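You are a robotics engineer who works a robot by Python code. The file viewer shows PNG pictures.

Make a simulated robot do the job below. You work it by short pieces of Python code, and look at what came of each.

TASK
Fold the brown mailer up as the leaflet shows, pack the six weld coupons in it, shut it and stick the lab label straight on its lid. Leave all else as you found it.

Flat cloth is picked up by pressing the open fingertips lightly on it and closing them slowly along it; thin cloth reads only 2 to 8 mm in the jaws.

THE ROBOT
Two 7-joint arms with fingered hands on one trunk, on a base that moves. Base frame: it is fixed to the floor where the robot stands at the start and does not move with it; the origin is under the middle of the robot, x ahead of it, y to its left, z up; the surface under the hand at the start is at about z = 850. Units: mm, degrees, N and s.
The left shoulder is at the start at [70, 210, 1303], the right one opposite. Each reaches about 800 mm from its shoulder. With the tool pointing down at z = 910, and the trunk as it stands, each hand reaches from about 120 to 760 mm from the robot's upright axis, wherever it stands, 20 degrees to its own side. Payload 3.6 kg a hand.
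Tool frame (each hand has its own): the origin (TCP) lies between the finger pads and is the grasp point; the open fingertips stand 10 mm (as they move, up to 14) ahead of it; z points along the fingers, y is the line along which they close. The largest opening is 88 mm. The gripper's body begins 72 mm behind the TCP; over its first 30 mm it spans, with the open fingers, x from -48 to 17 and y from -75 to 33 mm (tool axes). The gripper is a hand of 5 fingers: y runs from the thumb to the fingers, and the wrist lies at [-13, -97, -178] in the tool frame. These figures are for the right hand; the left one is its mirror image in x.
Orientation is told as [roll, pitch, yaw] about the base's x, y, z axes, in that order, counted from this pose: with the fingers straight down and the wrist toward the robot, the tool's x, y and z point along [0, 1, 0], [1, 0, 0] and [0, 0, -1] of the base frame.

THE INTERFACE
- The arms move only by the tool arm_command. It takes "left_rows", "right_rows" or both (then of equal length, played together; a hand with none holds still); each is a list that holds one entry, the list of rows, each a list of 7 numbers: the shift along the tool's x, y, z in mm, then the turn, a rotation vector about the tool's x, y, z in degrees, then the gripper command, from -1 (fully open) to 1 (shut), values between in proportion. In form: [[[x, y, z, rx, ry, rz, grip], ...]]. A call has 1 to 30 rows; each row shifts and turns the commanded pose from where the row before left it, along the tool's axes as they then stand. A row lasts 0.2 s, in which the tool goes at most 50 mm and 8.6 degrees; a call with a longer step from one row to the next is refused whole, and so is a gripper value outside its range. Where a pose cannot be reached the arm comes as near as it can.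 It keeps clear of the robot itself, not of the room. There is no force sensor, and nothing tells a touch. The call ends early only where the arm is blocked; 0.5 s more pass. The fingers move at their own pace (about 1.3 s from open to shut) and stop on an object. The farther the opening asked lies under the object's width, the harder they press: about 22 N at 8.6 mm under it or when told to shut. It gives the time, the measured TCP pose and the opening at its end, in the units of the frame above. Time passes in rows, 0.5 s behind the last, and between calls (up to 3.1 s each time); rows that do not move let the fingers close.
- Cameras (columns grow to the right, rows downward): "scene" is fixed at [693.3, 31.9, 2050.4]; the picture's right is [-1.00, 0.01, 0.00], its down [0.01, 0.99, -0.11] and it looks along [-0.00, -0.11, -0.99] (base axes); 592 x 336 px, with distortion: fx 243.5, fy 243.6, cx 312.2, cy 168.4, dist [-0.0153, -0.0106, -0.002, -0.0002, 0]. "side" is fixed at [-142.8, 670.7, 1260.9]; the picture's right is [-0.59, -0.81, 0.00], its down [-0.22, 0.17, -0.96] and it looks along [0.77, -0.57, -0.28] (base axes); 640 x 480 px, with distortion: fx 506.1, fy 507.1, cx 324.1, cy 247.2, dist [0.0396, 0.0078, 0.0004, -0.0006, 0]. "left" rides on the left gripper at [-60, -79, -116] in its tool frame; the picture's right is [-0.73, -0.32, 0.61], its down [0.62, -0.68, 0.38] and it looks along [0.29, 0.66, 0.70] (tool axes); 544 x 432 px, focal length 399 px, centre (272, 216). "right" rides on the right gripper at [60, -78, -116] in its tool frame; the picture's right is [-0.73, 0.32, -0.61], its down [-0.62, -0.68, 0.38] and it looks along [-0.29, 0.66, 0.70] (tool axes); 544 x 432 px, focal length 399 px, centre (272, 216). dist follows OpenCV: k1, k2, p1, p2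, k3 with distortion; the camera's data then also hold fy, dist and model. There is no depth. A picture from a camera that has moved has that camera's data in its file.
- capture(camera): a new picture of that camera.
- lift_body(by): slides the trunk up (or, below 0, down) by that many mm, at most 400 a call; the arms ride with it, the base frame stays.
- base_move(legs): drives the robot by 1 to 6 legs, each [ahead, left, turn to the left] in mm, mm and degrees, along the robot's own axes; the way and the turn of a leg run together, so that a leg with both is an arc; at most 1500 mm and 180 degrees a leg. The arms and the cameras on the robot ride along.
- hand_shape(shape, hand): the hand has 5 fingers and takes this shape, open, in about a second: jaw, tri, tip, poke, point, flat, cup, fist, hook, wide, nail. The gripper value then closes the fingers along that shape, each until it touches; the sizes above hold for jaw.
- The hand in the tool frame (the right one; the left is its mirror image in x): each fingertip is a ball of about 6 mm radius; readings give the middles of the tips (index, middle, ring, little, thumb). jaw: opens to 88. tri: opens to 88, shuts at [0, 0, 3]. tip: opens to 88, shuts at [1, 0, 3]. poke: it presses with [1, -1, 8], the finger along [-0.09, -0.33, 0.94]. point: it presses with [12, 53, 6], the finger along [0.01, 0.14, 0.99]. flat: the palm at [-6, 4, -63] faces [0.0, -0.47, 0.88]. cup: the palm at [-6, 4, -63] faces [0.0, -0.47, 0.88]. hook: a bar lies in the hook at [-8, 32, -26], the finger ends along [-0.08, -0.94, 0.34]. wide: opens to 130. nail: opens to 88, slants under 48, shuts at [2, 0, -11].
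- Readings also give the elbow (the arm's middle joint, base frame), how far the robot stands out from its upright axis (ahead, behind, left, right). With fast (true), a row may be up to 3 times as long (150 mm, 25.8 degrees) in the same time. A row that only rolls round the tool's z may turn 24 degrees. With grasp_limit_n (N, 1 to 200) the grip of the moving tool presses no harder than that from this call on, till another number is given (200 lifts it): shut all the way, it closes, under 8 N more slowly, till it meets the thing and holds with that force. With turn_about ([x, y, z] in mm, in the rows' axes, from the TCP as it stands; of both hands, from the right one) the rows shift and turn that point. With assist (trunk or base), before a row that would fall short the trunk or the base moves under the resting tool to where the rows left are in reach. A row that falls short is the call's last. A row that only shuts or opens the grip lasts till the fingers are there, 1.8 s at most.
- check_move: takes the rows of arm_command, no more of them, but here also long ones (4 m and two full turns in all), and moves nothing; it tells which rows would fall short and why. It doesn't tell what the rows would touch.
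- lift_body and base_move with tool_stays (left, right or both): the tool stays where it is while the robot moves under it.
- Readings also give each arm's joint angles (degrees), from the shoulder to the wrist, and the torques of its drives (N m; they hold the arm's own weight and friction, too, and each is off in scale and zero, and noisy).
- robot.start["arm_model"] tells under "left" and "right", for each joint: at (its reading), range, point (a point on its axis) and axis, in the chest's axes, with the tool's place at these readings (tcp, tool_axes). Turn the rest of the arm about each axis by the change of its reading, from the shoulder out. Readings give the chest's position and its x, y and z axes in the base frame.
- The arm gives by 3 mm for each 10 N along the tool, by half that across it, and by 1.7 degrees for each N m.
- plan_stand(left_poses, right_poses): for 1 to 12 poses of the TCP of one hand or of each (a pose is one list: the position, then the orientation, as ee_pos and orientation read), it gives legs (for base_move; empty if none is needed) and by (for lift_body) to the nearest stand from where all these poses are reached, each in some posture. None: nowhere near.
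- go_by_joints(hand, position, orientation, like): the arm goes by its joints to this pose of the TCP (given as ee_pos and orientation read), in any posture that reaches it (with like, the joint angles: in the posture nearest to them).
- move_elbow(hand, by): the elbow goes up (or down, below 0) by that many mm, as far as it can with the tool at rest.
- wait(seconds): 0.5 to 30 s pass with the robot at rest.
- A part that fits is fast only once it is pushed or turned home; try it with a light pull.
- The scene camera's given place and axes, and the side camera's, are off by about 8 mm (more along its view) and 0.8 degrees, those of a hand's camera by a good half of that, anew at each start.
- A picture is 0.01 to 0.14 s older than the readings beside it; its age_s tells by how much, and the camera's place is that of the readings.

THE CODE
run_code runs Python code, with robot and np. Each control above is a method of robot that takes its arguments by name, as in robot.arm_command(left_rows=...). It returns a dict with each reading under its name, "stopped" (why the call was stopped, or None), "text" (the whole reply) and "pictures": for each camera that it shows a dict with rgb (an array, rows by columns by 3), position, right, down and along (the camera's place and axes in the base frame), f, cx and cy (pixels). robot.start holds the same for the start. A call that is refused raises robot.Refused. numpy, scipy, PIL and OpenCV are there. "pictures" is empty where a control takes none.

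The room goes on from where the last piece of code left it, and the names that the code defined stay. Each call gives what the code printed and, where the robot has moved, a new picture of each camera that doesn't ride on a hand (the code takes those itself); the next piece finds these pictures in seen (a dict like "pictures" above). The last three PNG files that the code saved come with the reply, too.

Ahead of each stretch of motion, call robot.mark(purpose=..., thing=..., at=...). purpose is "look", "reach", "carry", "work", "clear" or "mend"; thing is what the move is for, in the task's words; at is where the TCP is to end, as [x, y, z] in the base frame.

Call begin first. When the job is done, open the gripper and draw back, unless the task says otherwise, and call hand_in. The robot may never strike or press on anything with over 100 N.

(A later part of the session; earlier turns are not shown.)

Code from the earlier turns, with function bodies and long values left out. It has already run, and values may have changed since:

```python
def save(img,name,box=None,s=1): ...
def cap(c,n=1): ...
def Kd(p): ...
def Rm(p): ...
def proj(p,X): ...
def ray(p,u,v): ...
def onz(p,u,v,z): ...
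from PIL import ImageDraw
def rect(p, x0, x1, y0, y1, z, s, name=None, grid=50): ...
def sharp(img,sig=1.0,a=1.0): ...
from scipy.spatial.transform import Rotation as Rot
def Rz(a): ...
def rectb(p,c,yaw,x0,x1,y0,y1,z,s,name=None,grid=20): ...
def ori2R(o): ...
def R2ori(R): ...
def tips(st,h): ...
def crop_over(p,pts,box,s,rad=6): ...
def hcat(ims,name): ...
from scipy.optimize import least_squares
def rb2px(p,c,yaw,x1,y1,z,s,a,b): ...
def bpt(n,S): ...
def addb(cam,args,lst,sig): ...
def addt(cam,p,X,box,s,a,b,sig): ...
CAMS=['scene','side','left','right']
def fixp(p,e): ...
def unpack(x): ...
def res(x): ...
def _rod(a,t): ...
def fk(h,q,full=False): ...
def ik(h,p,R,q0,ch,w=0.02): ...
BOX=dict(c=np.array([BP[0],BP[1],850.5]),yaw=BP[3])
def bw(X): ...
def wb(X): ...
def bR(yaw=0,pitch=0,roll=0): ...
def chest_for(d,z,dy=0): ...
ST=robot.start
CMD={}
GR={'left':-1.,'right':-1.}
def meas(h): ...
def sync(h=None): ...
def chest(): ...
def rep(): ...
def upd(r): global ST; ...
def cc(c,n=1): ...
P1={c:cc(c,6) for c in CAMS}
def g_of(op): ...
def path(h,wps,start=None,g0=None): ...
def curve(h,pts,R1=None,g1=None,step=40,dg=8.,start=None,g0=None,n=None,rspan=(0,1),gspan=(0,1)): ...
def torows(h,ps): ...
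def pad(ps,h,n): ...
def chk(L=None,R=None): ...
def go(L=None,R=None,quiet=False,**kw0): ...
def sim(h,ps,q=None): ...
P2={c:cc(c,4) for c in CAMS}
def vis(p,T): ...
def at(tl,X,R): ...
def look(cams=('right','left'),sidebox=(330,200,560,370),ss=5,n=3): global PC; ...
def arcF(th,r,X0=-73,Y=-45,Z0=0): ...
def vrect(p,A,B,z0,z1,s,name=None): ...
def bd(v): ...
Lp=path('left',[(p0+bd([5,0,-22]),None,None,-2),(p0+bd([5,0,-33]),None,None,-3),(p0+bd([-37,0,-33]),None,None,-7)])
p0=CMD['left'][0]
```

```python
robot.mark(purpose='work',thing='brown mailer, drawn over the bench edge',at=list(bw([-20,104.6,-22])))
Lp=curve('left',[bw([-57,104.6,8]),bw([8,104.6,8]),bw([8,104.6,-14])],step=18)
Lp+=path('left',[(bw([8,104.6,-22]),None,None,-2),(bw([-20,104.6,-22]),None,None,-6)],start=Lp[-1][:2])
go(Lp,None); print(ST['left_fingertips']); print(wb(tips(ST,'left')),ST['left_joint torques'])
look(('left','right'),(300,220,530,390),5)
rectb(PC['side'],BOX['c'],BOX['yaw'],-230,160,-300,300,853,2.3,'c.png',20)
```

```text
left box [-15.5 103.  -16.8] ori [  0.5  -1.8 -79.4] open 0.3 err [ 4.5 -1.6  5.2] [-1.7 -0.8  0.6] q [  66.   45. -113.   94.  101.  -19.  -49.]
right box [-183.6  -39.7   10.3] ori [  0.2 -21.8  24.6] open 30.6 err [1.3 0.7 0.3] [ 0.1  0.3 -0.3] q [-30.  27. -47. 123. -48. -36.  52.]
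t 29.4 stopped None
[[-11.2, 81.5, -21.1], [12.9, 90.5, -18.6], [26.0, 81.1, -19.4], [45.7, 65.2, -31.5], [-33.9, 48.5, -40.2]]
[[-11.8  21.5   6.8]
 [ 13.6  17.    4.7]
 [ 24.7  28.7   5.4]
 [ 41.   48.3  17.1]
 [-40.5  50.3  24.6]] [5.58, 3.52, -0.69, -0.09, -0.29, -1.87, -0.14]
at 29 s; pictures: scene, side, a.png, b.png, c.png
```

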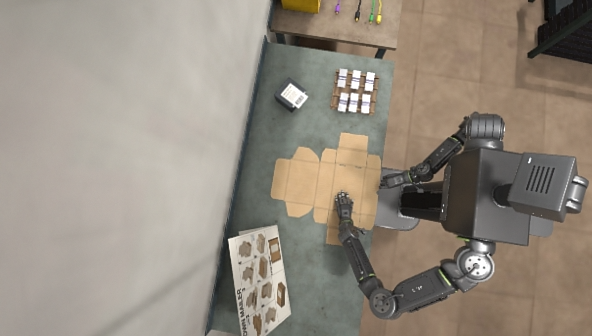

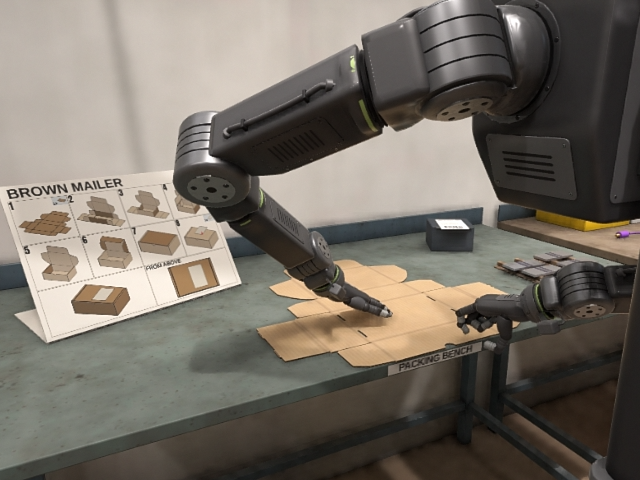

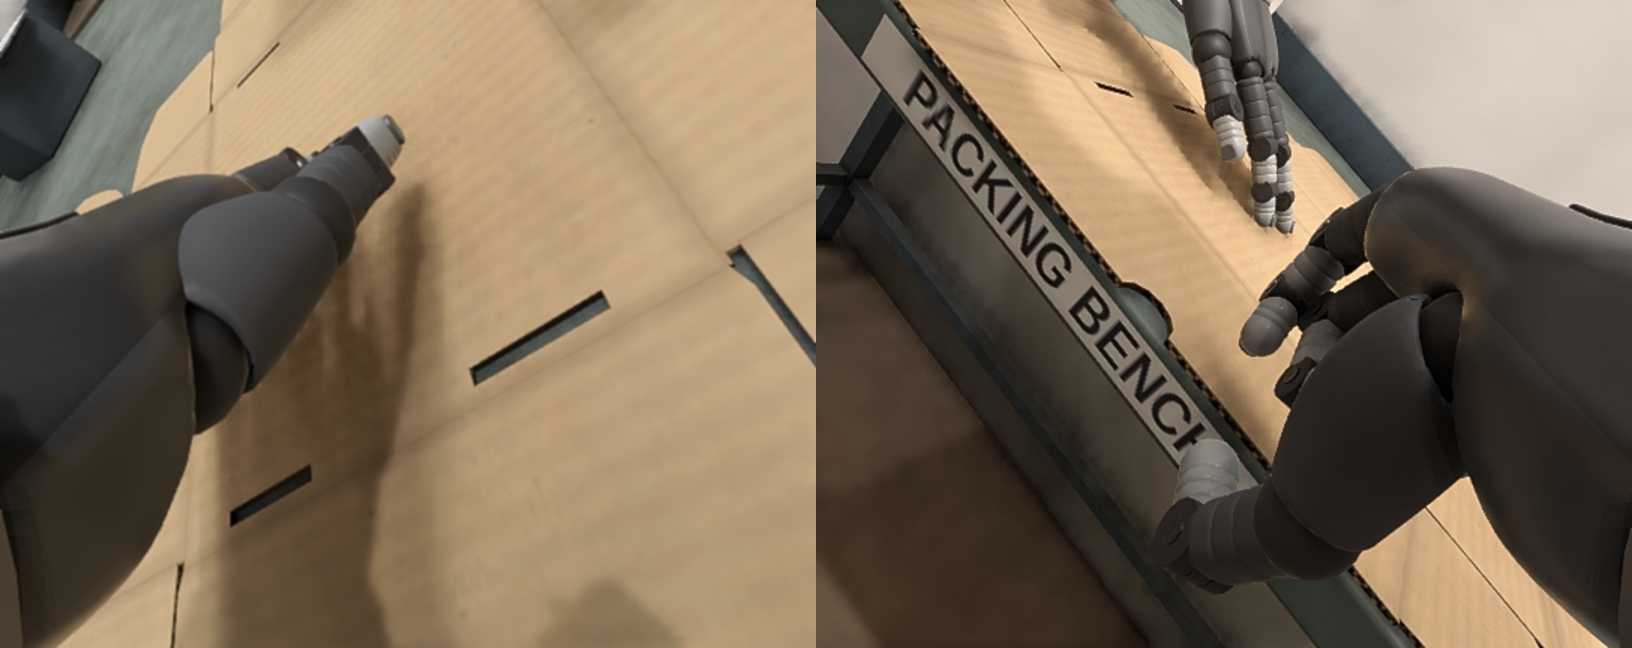

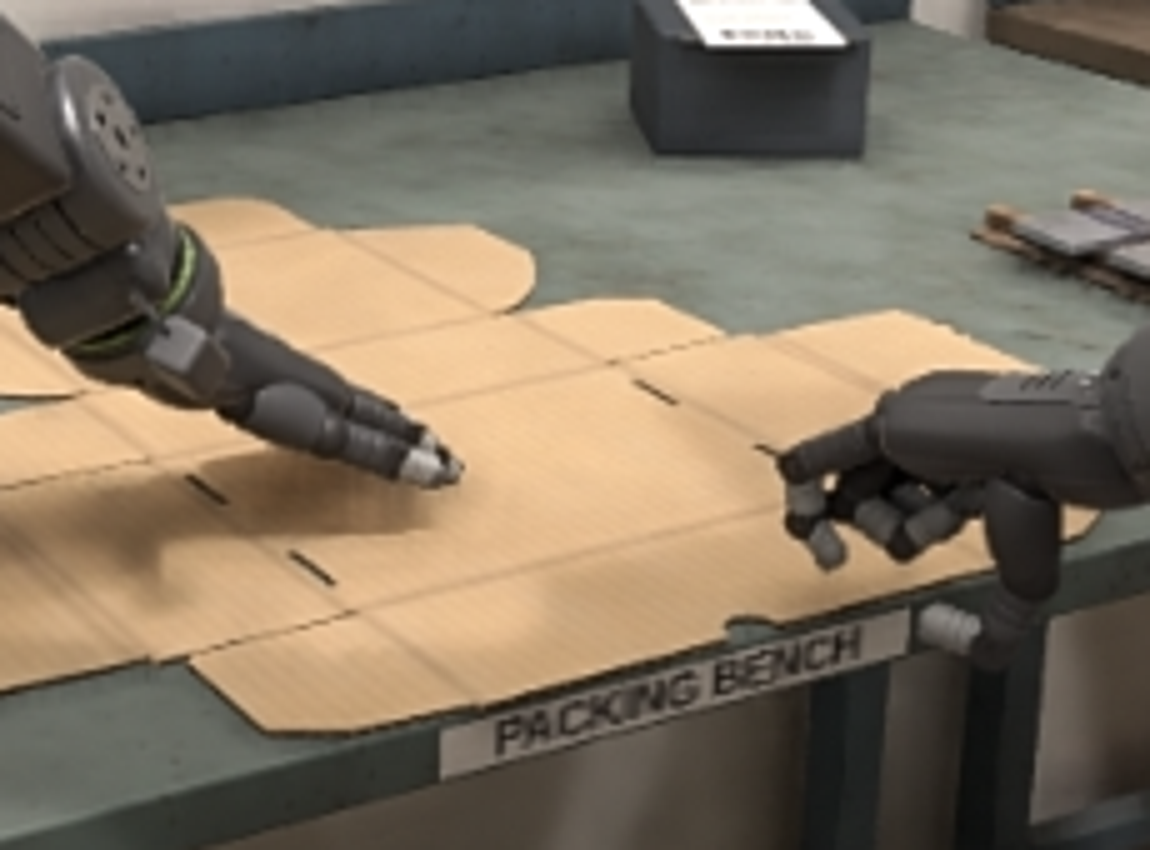

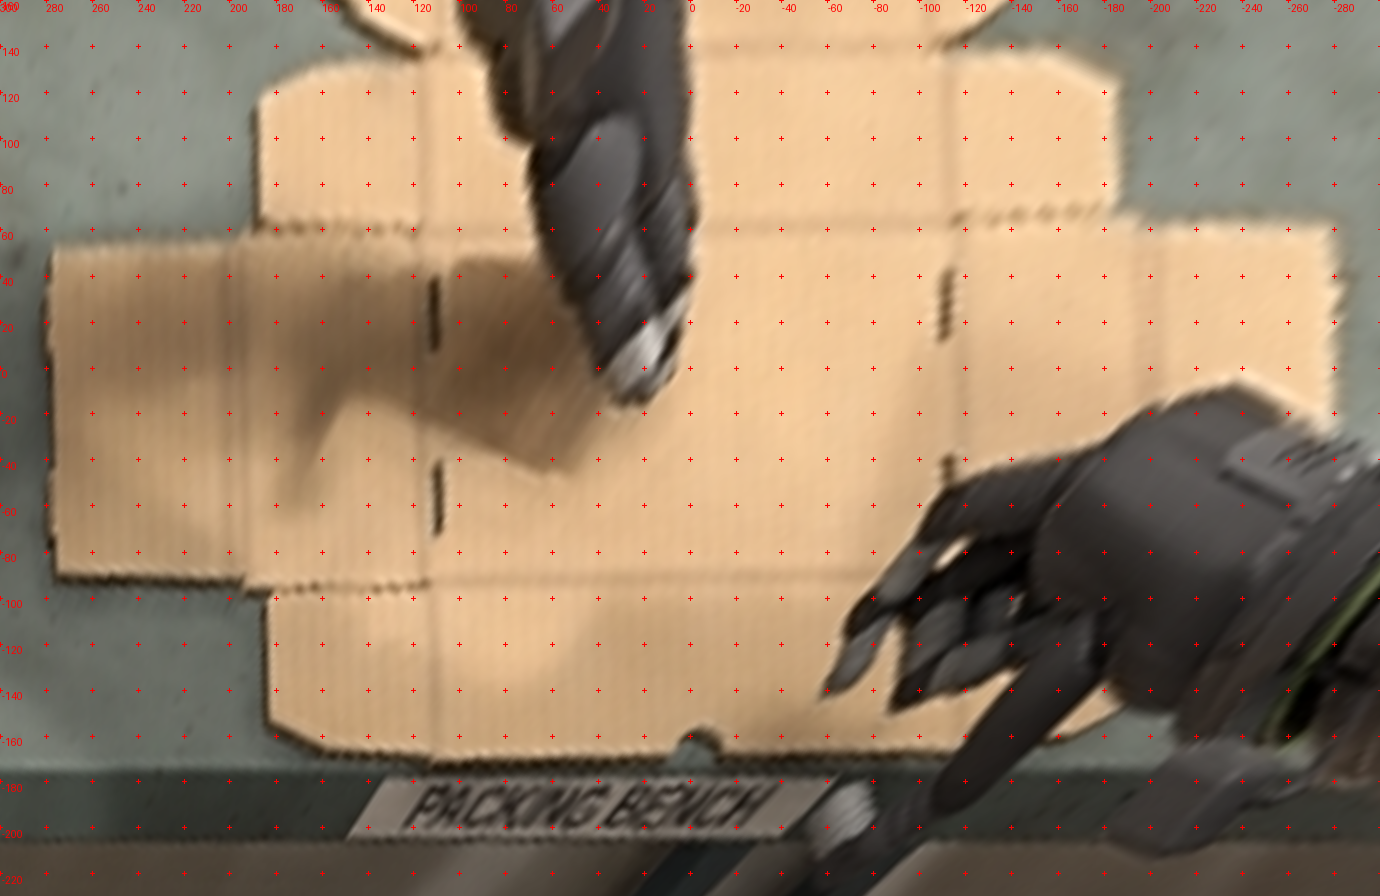

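```python
p=cc('right',10)
crop_over(p,[],(60,0,320,300),4.5).save('a.png')
crop_over(cc('side',20),[],(250,320,420,420),8).save('b.png')
hcat([crop_over(P2['right'],[],(0,100,200,340),3.5),crop_over(P1['side'],[],(560,270,640,330),8)],'c.png')
```

```text
at 29 s; pictures: a.png, b.png, c.png
```

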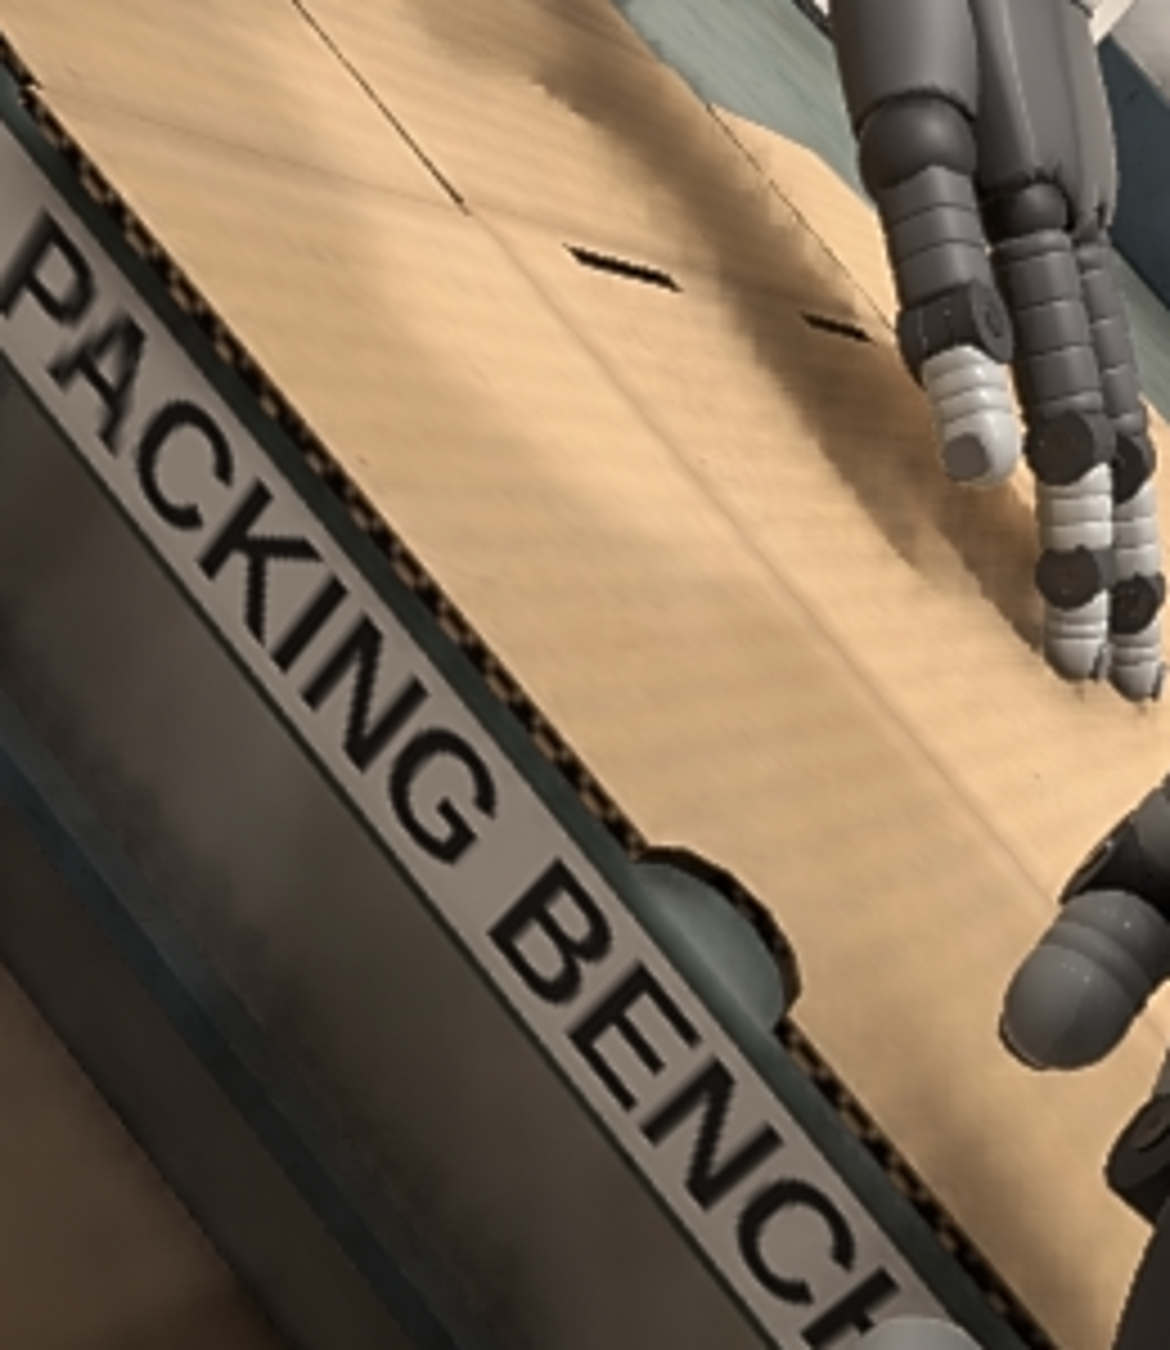

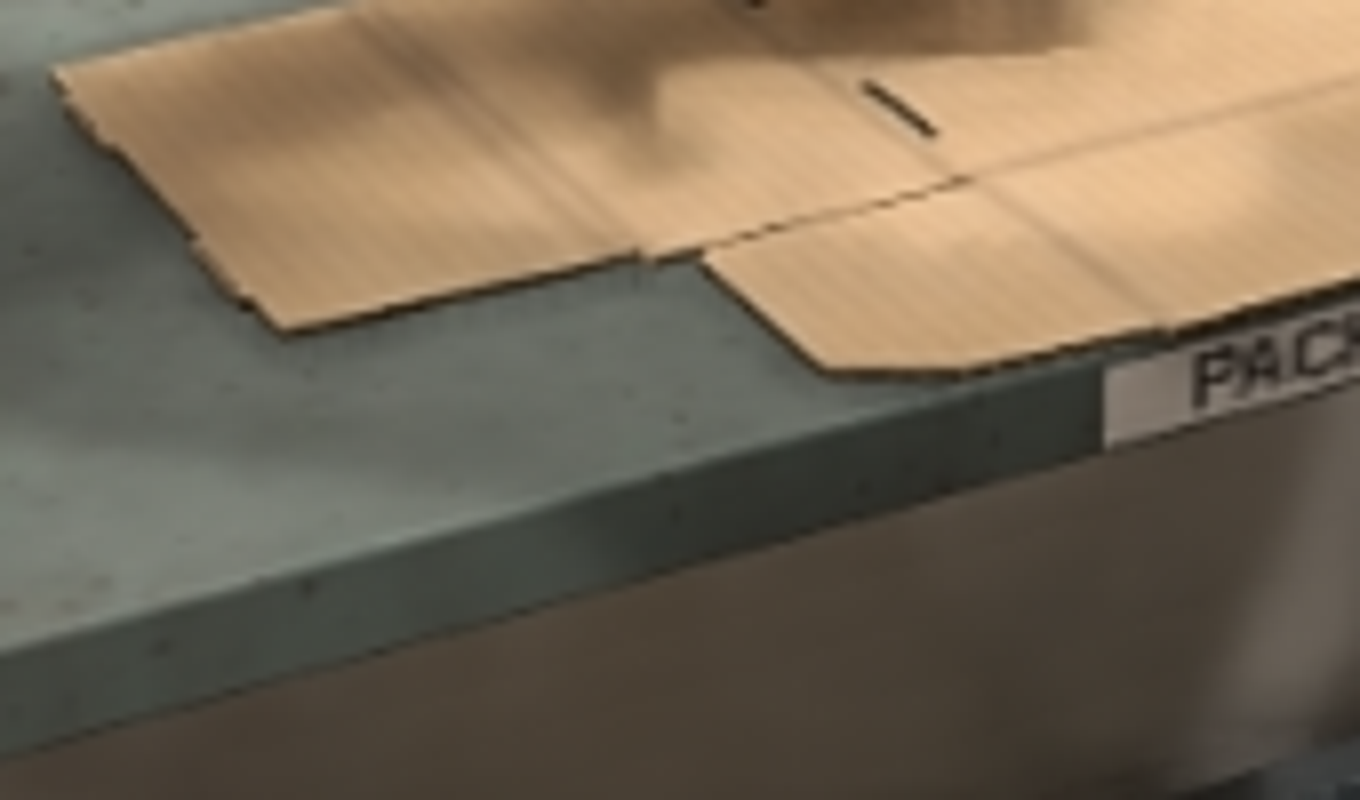

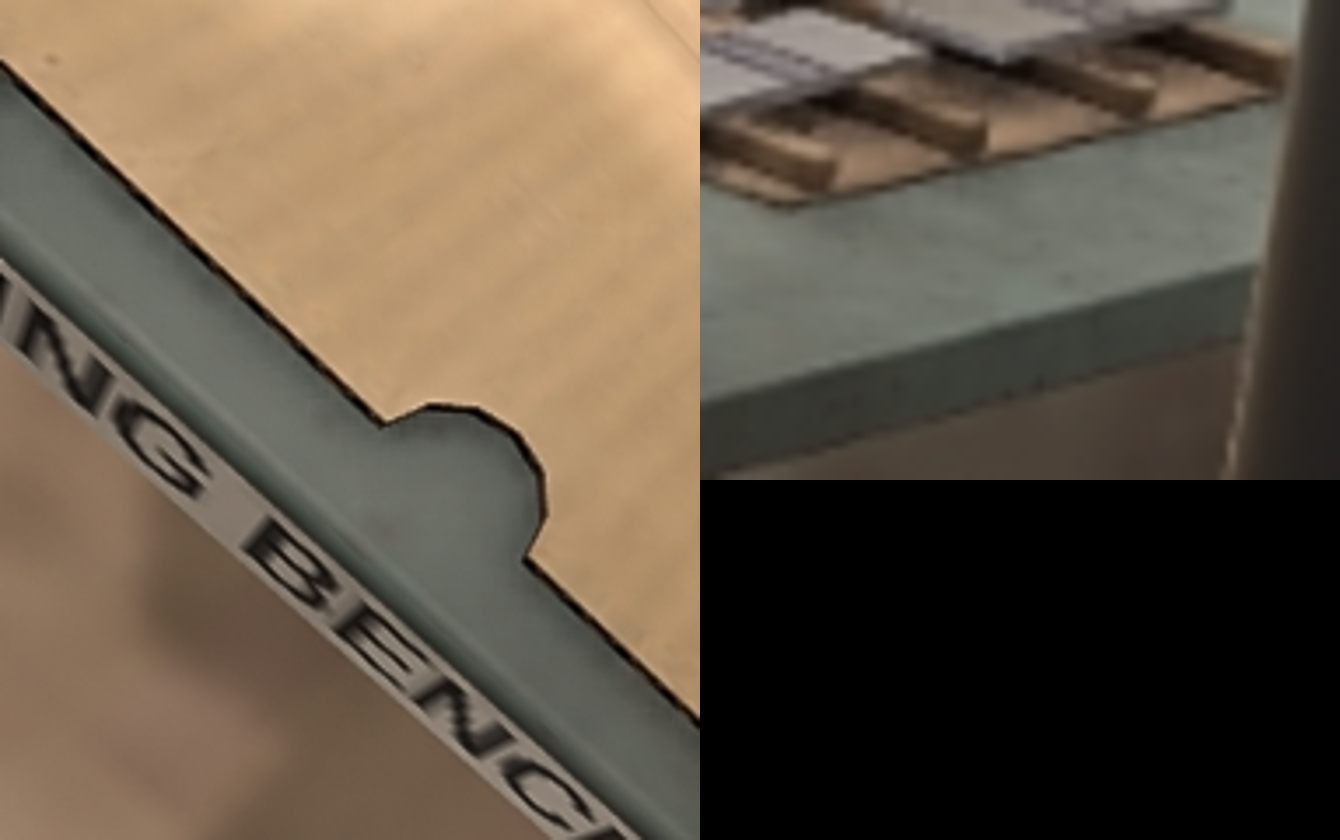

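```python
b_,a_,h_=75.5,118.,153.
def mir(P,sx=1,sy=1): return [(x*sx,y*sy) for x,y in P]
ear=[(78.5,115),(151,115),(148.5,162.5),(135.7,186.7),(82,186.7),(78.5,183)]
wing=[(156.5,106),(160,122),(172,140),(193,159),(219,175.3),(271.5,175.3),(295,106)]
PAN={'base':(None,None,None,[(-b_,-a_),(b_,-a_),(b_,a_),(-b_,a_)]),
 'F':('base',(-b_,0),(0,1),[(-b_,115),(-h_,115),(-h_,10),(-143,0),(-h_,-10),(-h_,-115),(-b_,-115)]),
 'B':('base',(b_,0),(0,-1),[(b_,115),(h_,115),(h_,-115),(b_,-115)]),
 'lid':('B',(h_,0),(0,-1),[(h_,106),(302,106),(302,-106),(h_,-106)]),
 'tuck':('lid',(301,0),(0,-1),[(301,101),(352,101),(366,95),(372,80),(372,-80),(366,-95),(352,-101),(301,-101)])}
for s,nm in((1,'L'),(-1,'R')):
    PAN['eF'+nm]=('F',(0,115*s),(s,0),mir(ear,-1,s)); PAN['eB'+nm]=('B',(0,115*s),(s,0),mir(ear,1,s))
    PAN['w'+nm]=('lid',(0,106*s),(s,0),mir(wing,1,s))
    PAN['o'+nm]=('base',(0,a_*s),(s,0),mir([(-77,a_),(77,a_),(77,196),(-77,196)],1,s))
    PAN['s'+nm]=('o'+nm,(0,196*s),(s,0),mir([(-73,196),(73,196),(73,203),(-73,203)],1,s))
    PAN['i'+nm]=('s'+nm,(0,203*s),(s,0),mir([(-73,203),(73,203),(70.6,278.5),(54,278.5),(53,281.5),(27,281.5),(26,278.5),(-26,278.5),(-27,281.5),(-53,281.5),(-54,278.5),(-70.6,278.5)],1,s))
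BS=dict(x=0.,y=0.,yaw=0.,z=0.,rx=0.,ry=0.,**{k:0. for k in PAN if k!='base'})
REF=dict(c=BOX['c'].copy(),yaw=BOX['yaw'])
def frames(S):
    Rb=Rz(REF['yaw']+S['yaw'])@Rot.from_euler('xy',[S['rx'],S['ry']],degrees=True).as_matrix()
    T={'base':(Rb,REF['c']+Rz(REF['yaw'])@np.array([S['x'],S['y'],1.25+S['z']]))}
    for k,(par,p,ax,_) in PAN.items():
        if par is None: continue
        R,t=T[par]; Ri=_rod(np.array([*ax,0.]),np.radians(S[k])); p=np.array([*p,0.]); T[k]=(R@Ri,R@(p-Ri@p)+t)
    return T
def mpt(S,k,x,y,z=0,T=None):
    R,t=(T or frames(S))[k]; return R@np.array([x,y,z],float)+t
def over(p,S=None,box=None,s=2,pts=(),only=None,col=(255,0,0)):
    S=S or BS; Hh,W=p['rgb'].shape[:2]; box=box or (0,0,W,Hh)
    im=crop_over(p,[X for X in pts if (X-p['position'])@p['along']>20],box,s); d=ImageDraw.Draw(im); T=frames(S)
    for k,v in PAN.items():
        if only and k not in only: continue
        polys=[v[3]]+([mir([(24.5,109),(55.5,109),(55.5,113.5),(24.5,113.5)],i,j) for i in(1,-1) for j in(1,-1)] if k=='base' else [])
        for P_ in polys:
            R,t=T[k]; Q=np.array([(*q,0.) for q in P_+P_[:1]]); Q=np.vstack([np.linspace(Q[i],Q[i+1],8) for i in range(len(Q)-1)])@R.T+t
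            uv=(proj(p,Q)+.5-box[:2])*s; ok=((Q-p['position'])@p['along']>25)&(np.abs(uv).max(1)<6000)
            for i in range(len(uv)-1):
                if ok[i] and ok[i+1]: d.line([*uv[i],*uv[i+1]],fill=col)
    return im
def fitS(obs,free,S=None,prior=None):
    """obs: (pic,panel,(x,y[,z]),(u,v))"""
    S=dict(S or BS); x0=np.array([S[k] for k in free])
    def f(x):
        S.update(zip(free,x)); T=frames(S)
        return np.r_[np.concatenate([proj(p,mpt(S,k,*q,T=T))-uv for p,k,q,uv in obs]),(x-x0)*0.01]
    s=least_squares(f,x0,loss='soft_l1'); S.update(zip(free,s.x)); print({k:round(S[k],1) for k in free},'res',s.fun[:-len(free)].round(1)); return S
def setbox(S=None):
    S=S or BS; BOX['c']=REF['c']+Rz(REF['yaw'])@np.array([S['x'],S['y'],0]); BOX['yaw']=REF['yaw']+S['yaw']
def px(box,s,a,b): return np.array([a/s+box[0]-.5,b/s+box[1]-.5])
BS.update(x=-14,y=-1.5,yaw=0.9)
over(PC['side'],box=(240,240,540,380),s=5).save('a.png')
hcat([over(PC['left'],s=1.5),over(PC['right'],s=1.5)],'b.png')
over(PC['scene'],box=(255,120,400,260),s=7).save('c.png')
```

```text
at 29 s; pictures: a.png, b.png, c.png
```

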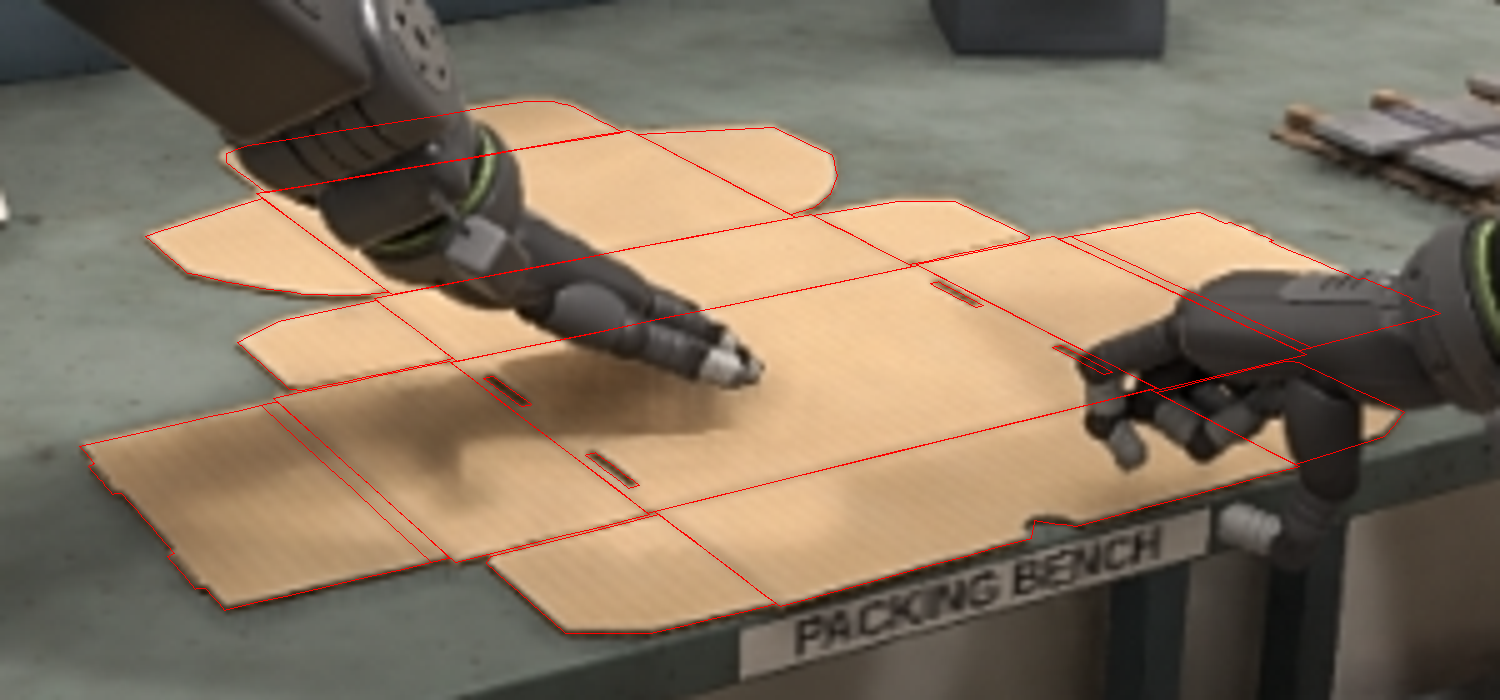

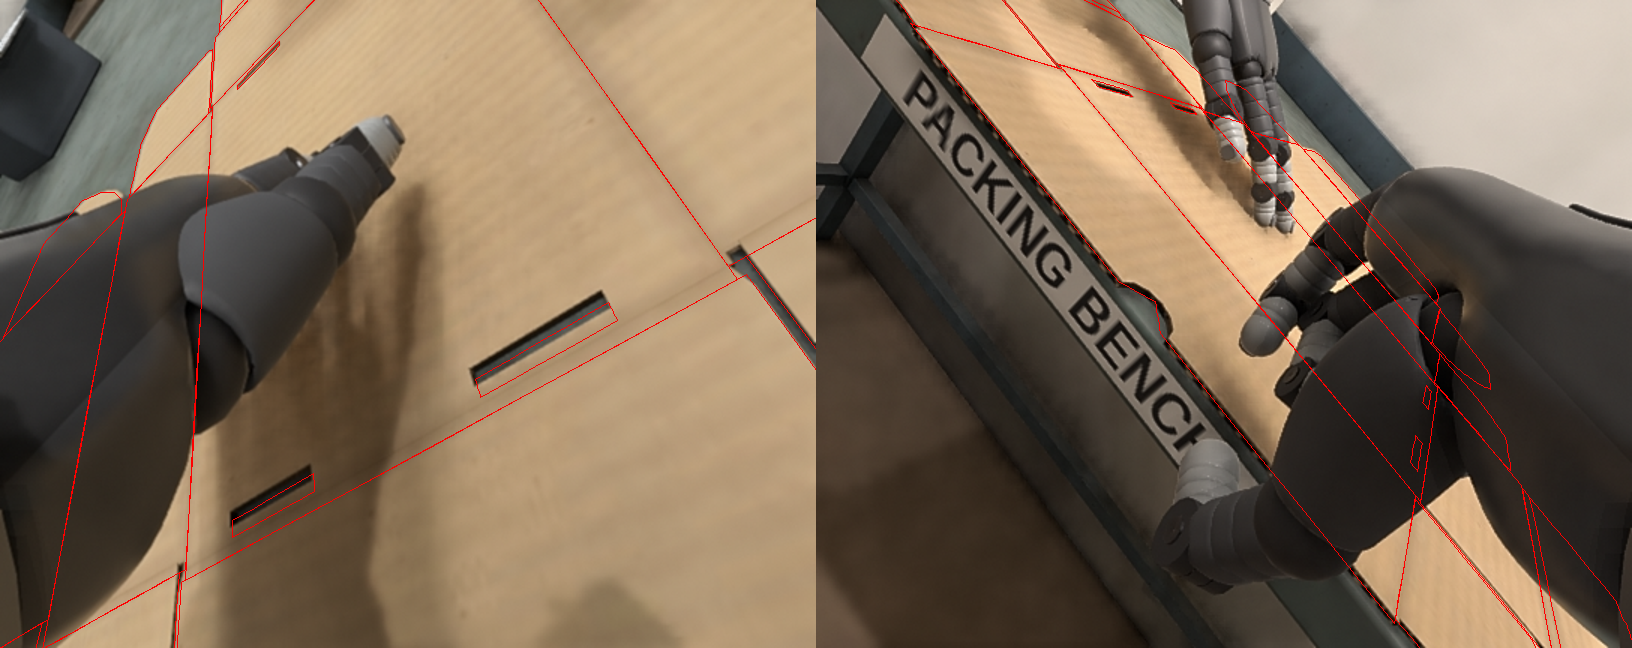

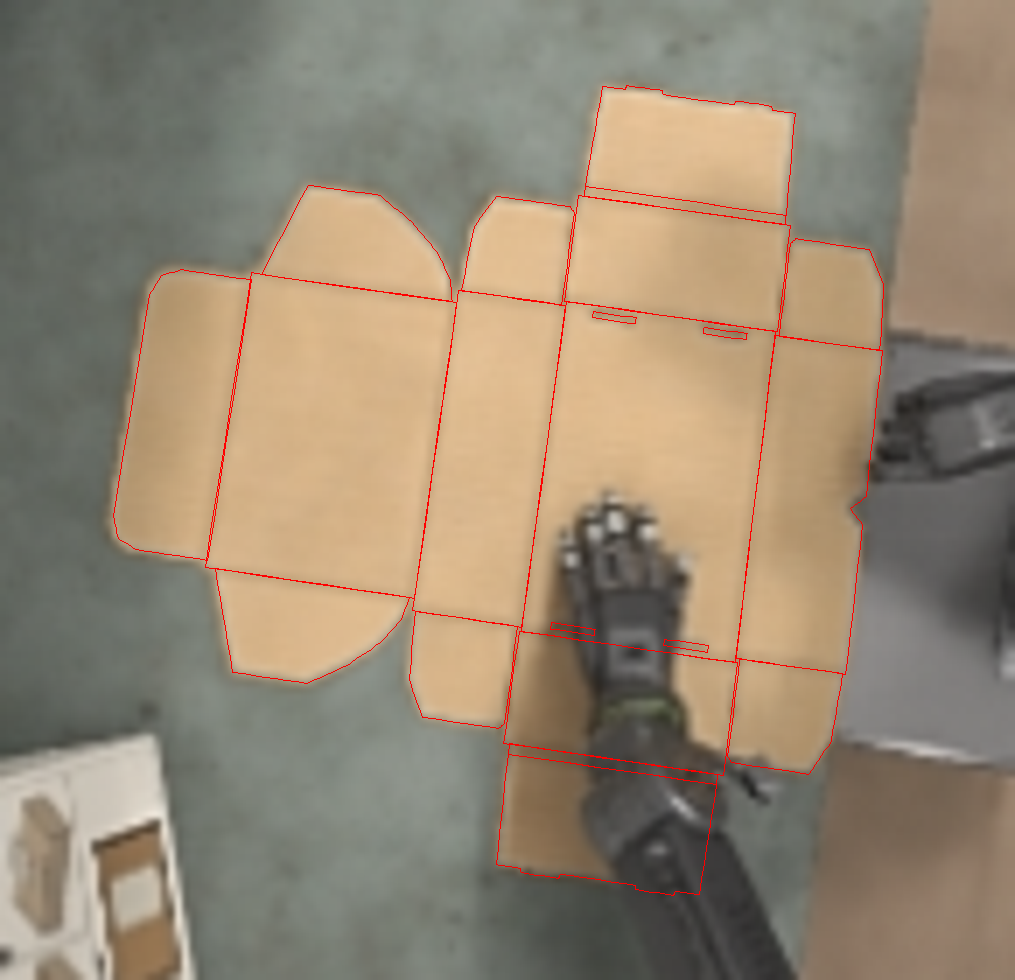

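```python
setbox()
MT=np.array([9,89,-16.5])
Rl=bR(-75,6)
tgt=at(MT,[159,146,5.5],Rl)
Lp=curve('left',[CMD['left'][0]+[0,0,45],tgt+[0,0,55],tgt+[0,0,10]],Rl,step=35,rspan=(.15,1))
Lp+=path('left',[(tgt,None,None,5),(at(MT,[109,146,5.5],Rl),None,None,8)],start=Lp[-1][:2])
r=chk(Lp)
if 'every row' in r['text']:
    robot.mark(purpose='work',thing='brown mailer, pushed over the bench edge',at=list(Lp[-1][0]))
    go(Lp,None); print(wb(tips(ST,'left')),ST['left_joint torques'])
    PC={c:cc(c,3) for c in CAMS}
    S=dict(BS); S.update(x=-38,yaw=7,y=-8)
    over(PC['side'],S,box=(240,240,540,380),s=5).save('a.png')
    hcat([over(PC['left'],S,s=1.5),over(PC['right'],S,s=1.5)],'b.png')
    over(PC['scene'],S,box=(255,120,400,260),s=7).save('c.png')
```

```text
15 rows: every row is in reach
left fingertips at the last pose, as now bent (base frame): [[637.0, 119.0, 862.0], [662.0, 112.0, 859.0], [674.0, 122.0, 861.0], [692.0, 139.0, 875.0], [611.0, 147.0, 884.0]]
left box [ 77.1 230.9  -0.4] ori [  0.1   5.9 -75.1] open 0.3 err [0.2 0.1 1.2] [-0.1 -0.1 -0.1] q [  66.   50. -104.   76.  117.  -37.  -69.]
right box [-170.3  -35.1   10.4] ori [  0.2 -21.8  23.8] open 30.6 err [1.3 1.  0.4] [ 0.1  0.3 -0.2] q [-30.  26. -47. 123. -48. -36.  52.]
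t 33.1 stopped None
[[ 88.9 148.9  11. ]
 [108.9 142.5   9.8]
 [124.6 156.8  11.1]
 [138.8 176.9  24.3]
 [ 57.8 171.6  34.5]] [12.82, 3.24, 5.25, -0.75, 0.37, -0.01, 0.07]
at 33 s; pictures: scene, side, a.png, b.png, c.png
```

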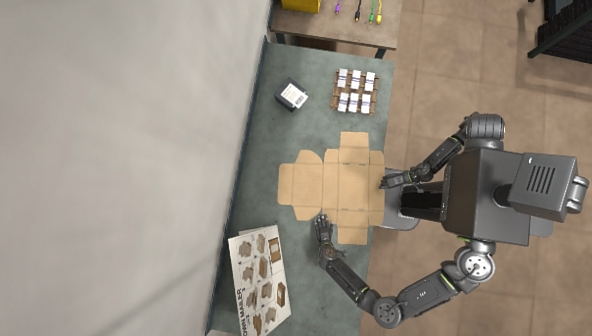

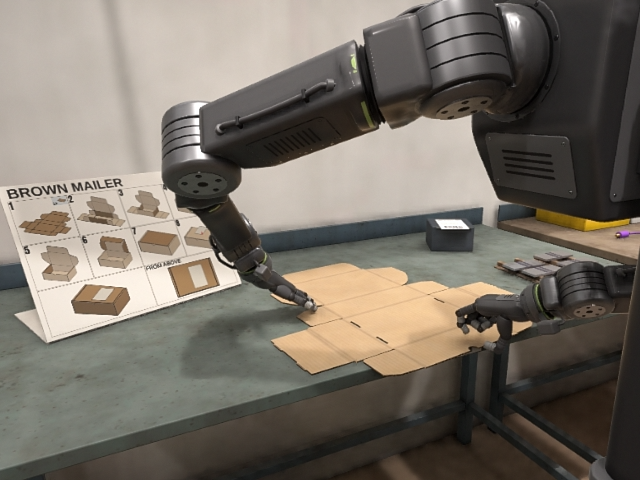

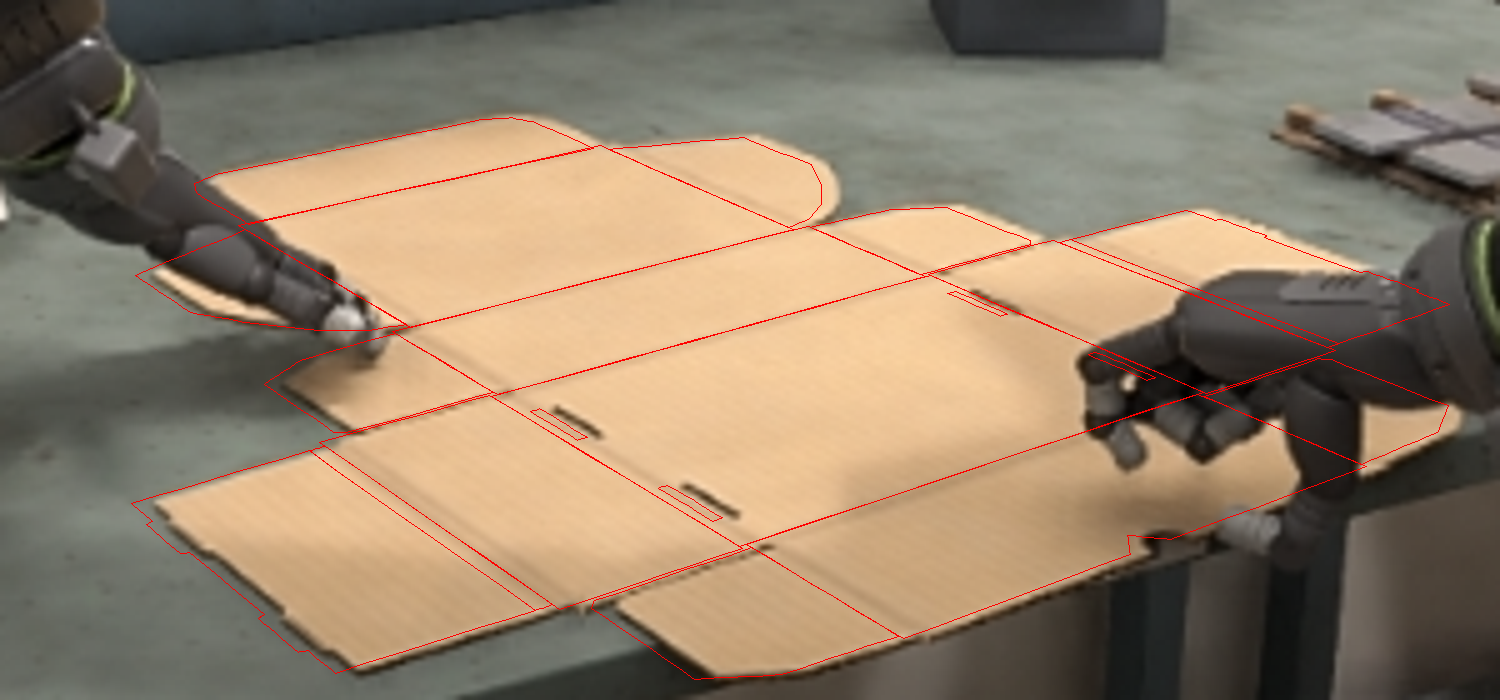

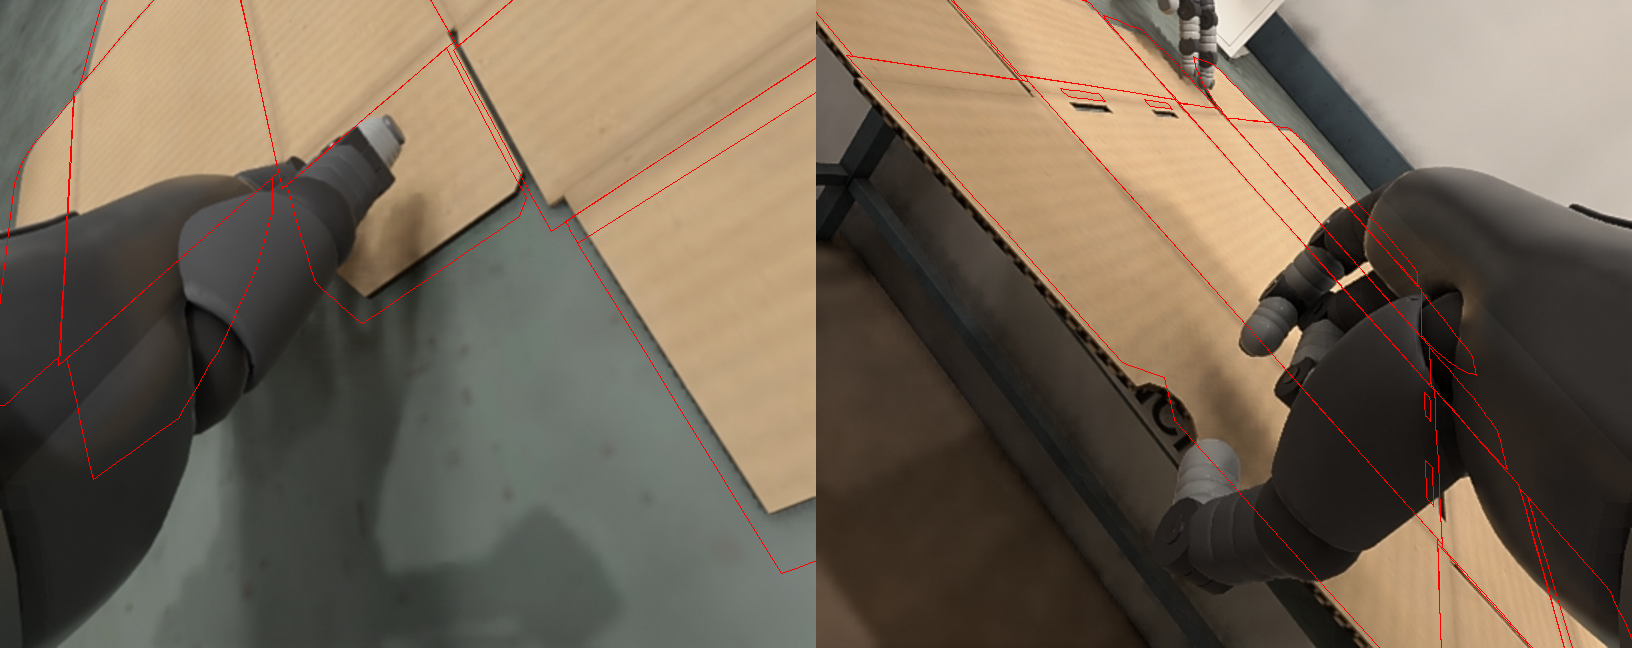

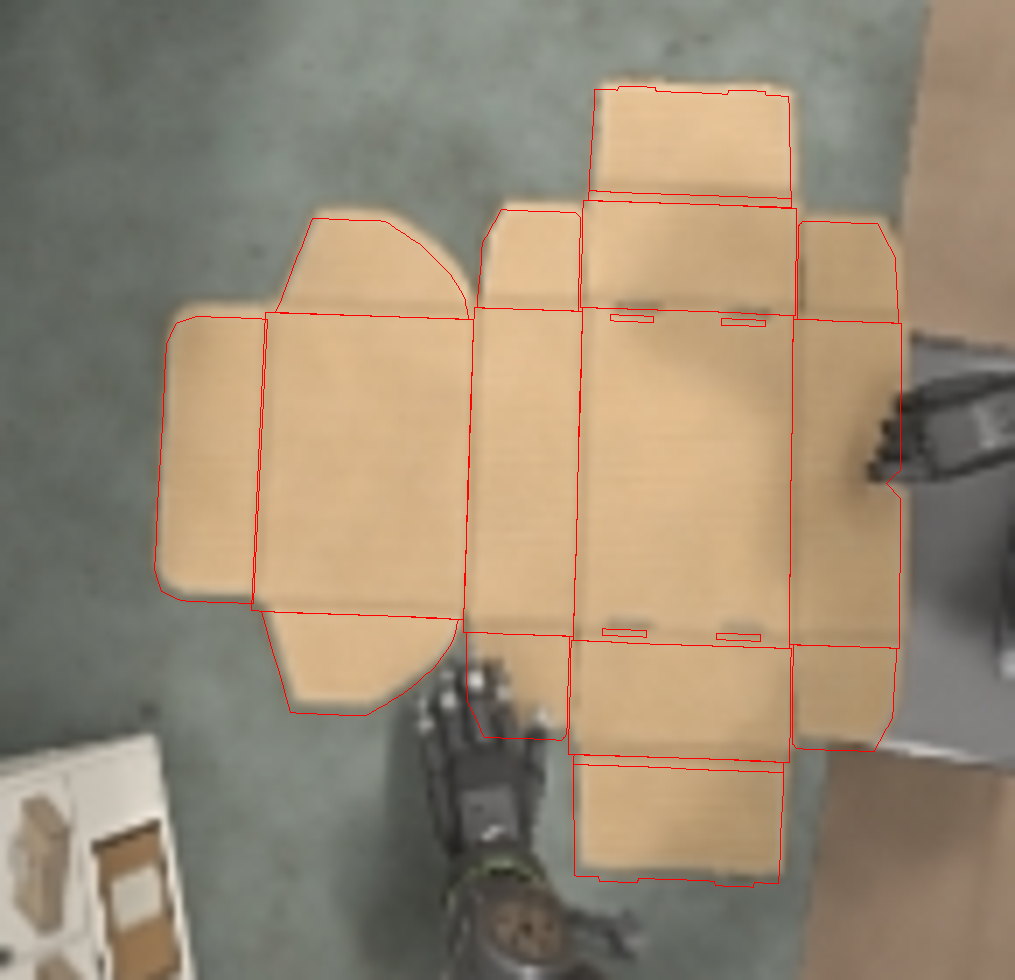

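```python
bx=(240,240); p=PC['side']
obs=[(p,'base',(40,111.3,1.2),px(bx,5,578,422)),(p,'base',(-40,111.3,1.2),px(bx,5,711,501)),(p,'base',(40,-111.3,1.2),px(bx,5,995,300)),(p,'iL',(70.6,278.5,1.2),px(bx,5,152,499)),(p,'iL',(-70.6,278.5,1.2),px(bx,5,358,668)),(p,'iR',(70.6,-278.5,1.2),px(bx,5,1205,209)),
 (PC['right'],'base',(-40,111.3,1.2),px((0,0),1.5,1091-816,107)),(PC['right'],'F',(-153,10,1.2),px((0,0),1.5,1138-816,384)),(PC['left'],'iL',(70.6,278.5,1.2),px((0,0),1.5,769,512)),(PC['left'],'eBL',(135.7,186.7,1.2),px((0,0),1.5,366,296))]
BS=fitS(obs,['x','y','yaw'],S); setbox(); rep(); print(wb(tips(ST,'right')))
def toref(X): return (bw(X)-REF['c'])@Rz(REF['yaw'])
print([toref([-153,y,0]) for y in (-60,-30,0,30,60)])
```

```text
{'x': np.float64(-40.9), 'y': np.float64(-16.1), 'yaw': np.float64(6.8)} res [ 0.4 -0.4  0.3 -0.5  0.7  0.1  0.5 -0.2  0.3 -0.2  0.4 -0.3  1.7 -0.7 -0.2  1.6  0.3  4.4 -3.1 -1.1]
left box [128.8 233.2  -0.4] ori [  0.1   5.9 -80.9] open 0.3 err [0.2 0.1 1.2] [-0.1 -0.1 -0.1] q [  66.   50. -104.   76.  117.  -37.  -69.]
right box [-144.5   -6.2   10.4] ori [  0.2 -21.8  18. ] open 30.6 err [1.4 0.9 0.4] [ 0.1  0.2 -0.2] q [-30.  26. -47. 123. -48. -36.  52.]
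t 33.1 stopped None
[[-130.5   -0.6   28.6]
 [-159.2  -19.9   47. ]
 [-159.1  -33.3   50.1]
 [-159.6  -42.4   55.5]
 [-167.7  -12.7   13.9]]
[array([-185.8,  -93.7,    0. ]), array([-189.3,  -63.9,    0. ]), array([-192.9,  -34.1,    0. ]), array([-196.4,   -4.4,    0. ]), array([-200. ,   25.4,    0. ])]
at 33 s; pictures: none, as the robot has not moved
```

```python
TB=np.array([1,-21.7,-11.7])
def wallF(th,r,Y,off=7.25): 
    t=np.radians(th); return [-75.5-r*np.cos(t)-off*np.sin(t),Y,1.25+r*np.sin(t)-off*np.cos(t)]
Rl=bR(-82,2); tgt=at(MT,[38,22,5.5],Rl)
Lp=curve('left',[CMD['left'][0]+[0,0,35],tgt+[0,0,45],tgt+[0,0,8]],Rl,step=30)
Lp+=path('left',[(tgt,None,None,4)],start=Lp[-1][:2])
Rr=bR(18,-22)
Rp=curve('right',[at(TB,[-172,-24,-2],Rr),at(TB,[-172,-28,-14],Rr),at(TB,[-142,-28,-10],Rr)],Rr,n=len(Lp))
Rp2=path('right',[(at(TB,wallF(t,66,-28),Rr),None,None,-1) for t in range(0,46,9)],start=Rp[-1][:2])
r=chk(Lp,Rp+Rp2)
if 'every row' in r['text']:
    robot.mark(purpose='reach',thing='front wall of the mailer',at=list(Rp[-1][0]))
    go(Lp,Rp); print(wb(tips(ST,'left')),wb(tips(ST,'right')))
    robot.mark(purpose='work',thing='front wall of the mailer',at=list(Rp2[-1][0]))
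    go(None,Rp2)
    PC={c:cc(c,3) for c in CAMS}
    S=dict(BS); S.update(F=45)
    over(PC['side'],S,box=(260,240,560,400),s=5).save('a.png')
    hcat([over(PC['left'],S,s=1.5),over(PC['right'],S,s=1.5)],'b.png')
```

```text
15 rows: every row is in reach
left fingertips at the last pose, as now bent (base frame): [[517.0, 4.0, 860.0], [536.0, -5.0, 860.0], [554.0, 6.0, 860.0], [572.0, 24.0, 873.0], [491.0, 34.0, 881.0]]
right fingertips at the last pose, as now bent (base frame): [[407.0, -32.0, 908.0], [377.0, -49.0, 926.0], [375.0, -63.0, 931.0], [374.0, -73.0, 936.0], [368.0, -42.0, 893.0]]
left box [ 14.5 108.9  -8.3] ori [  0.1   1.6 -81.7] open 0.3 err [-2.1 -0.5 -0.4] [-0.4 -0.2  0.3] q [  71.   44. -120.  102.   70.  -18.  -11.]
right box [-120.7  -20.7   -9.1] ori [  0.3 -22.4  18. ] open 29.9 err [-2.4  0.7  3.6] [ 0.4 -0.3  0.1] q [-26.  27. -45. 119. -44. -33.  53.]
t 35.5 stopped None
[[ 16.6  27.1   9.2]
 [ 36.6  20.9   6.2]
 [ 52.9  30.9   9.4]
 [ 69.2  50.1  21.4]
 [-11.9  54.9  30.5]] [[-106.6  -15.2    9.4]
 [-135.8  -34.6   27.3]
 [-135.7  -47.9   30.3]
 [-136.3  -57.1   35.7]
 [-144.   -27.2   -5.9]]
left box [ 17.7 108.4  -5.4] ori [  0.2   0.8 -81.5] open 80.6 err [ 1.1 -1.   2.5] [-1.2 -0.4  0.5] q [  71.   45. -120.  102.   70.  -17.  -11.]
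right box [-104.5  -21.2   39.1] ori [  0.3 -22.   17.9] open 35.6 err [-0.8  0.1 -1. ] [ 0.3  0.1 -0. ] q [-22.  29. -47. 128. -35. -43.  45.]
t 37.4 stopped None
at 37 s; pictures: scene, side, a.png, b.png
```

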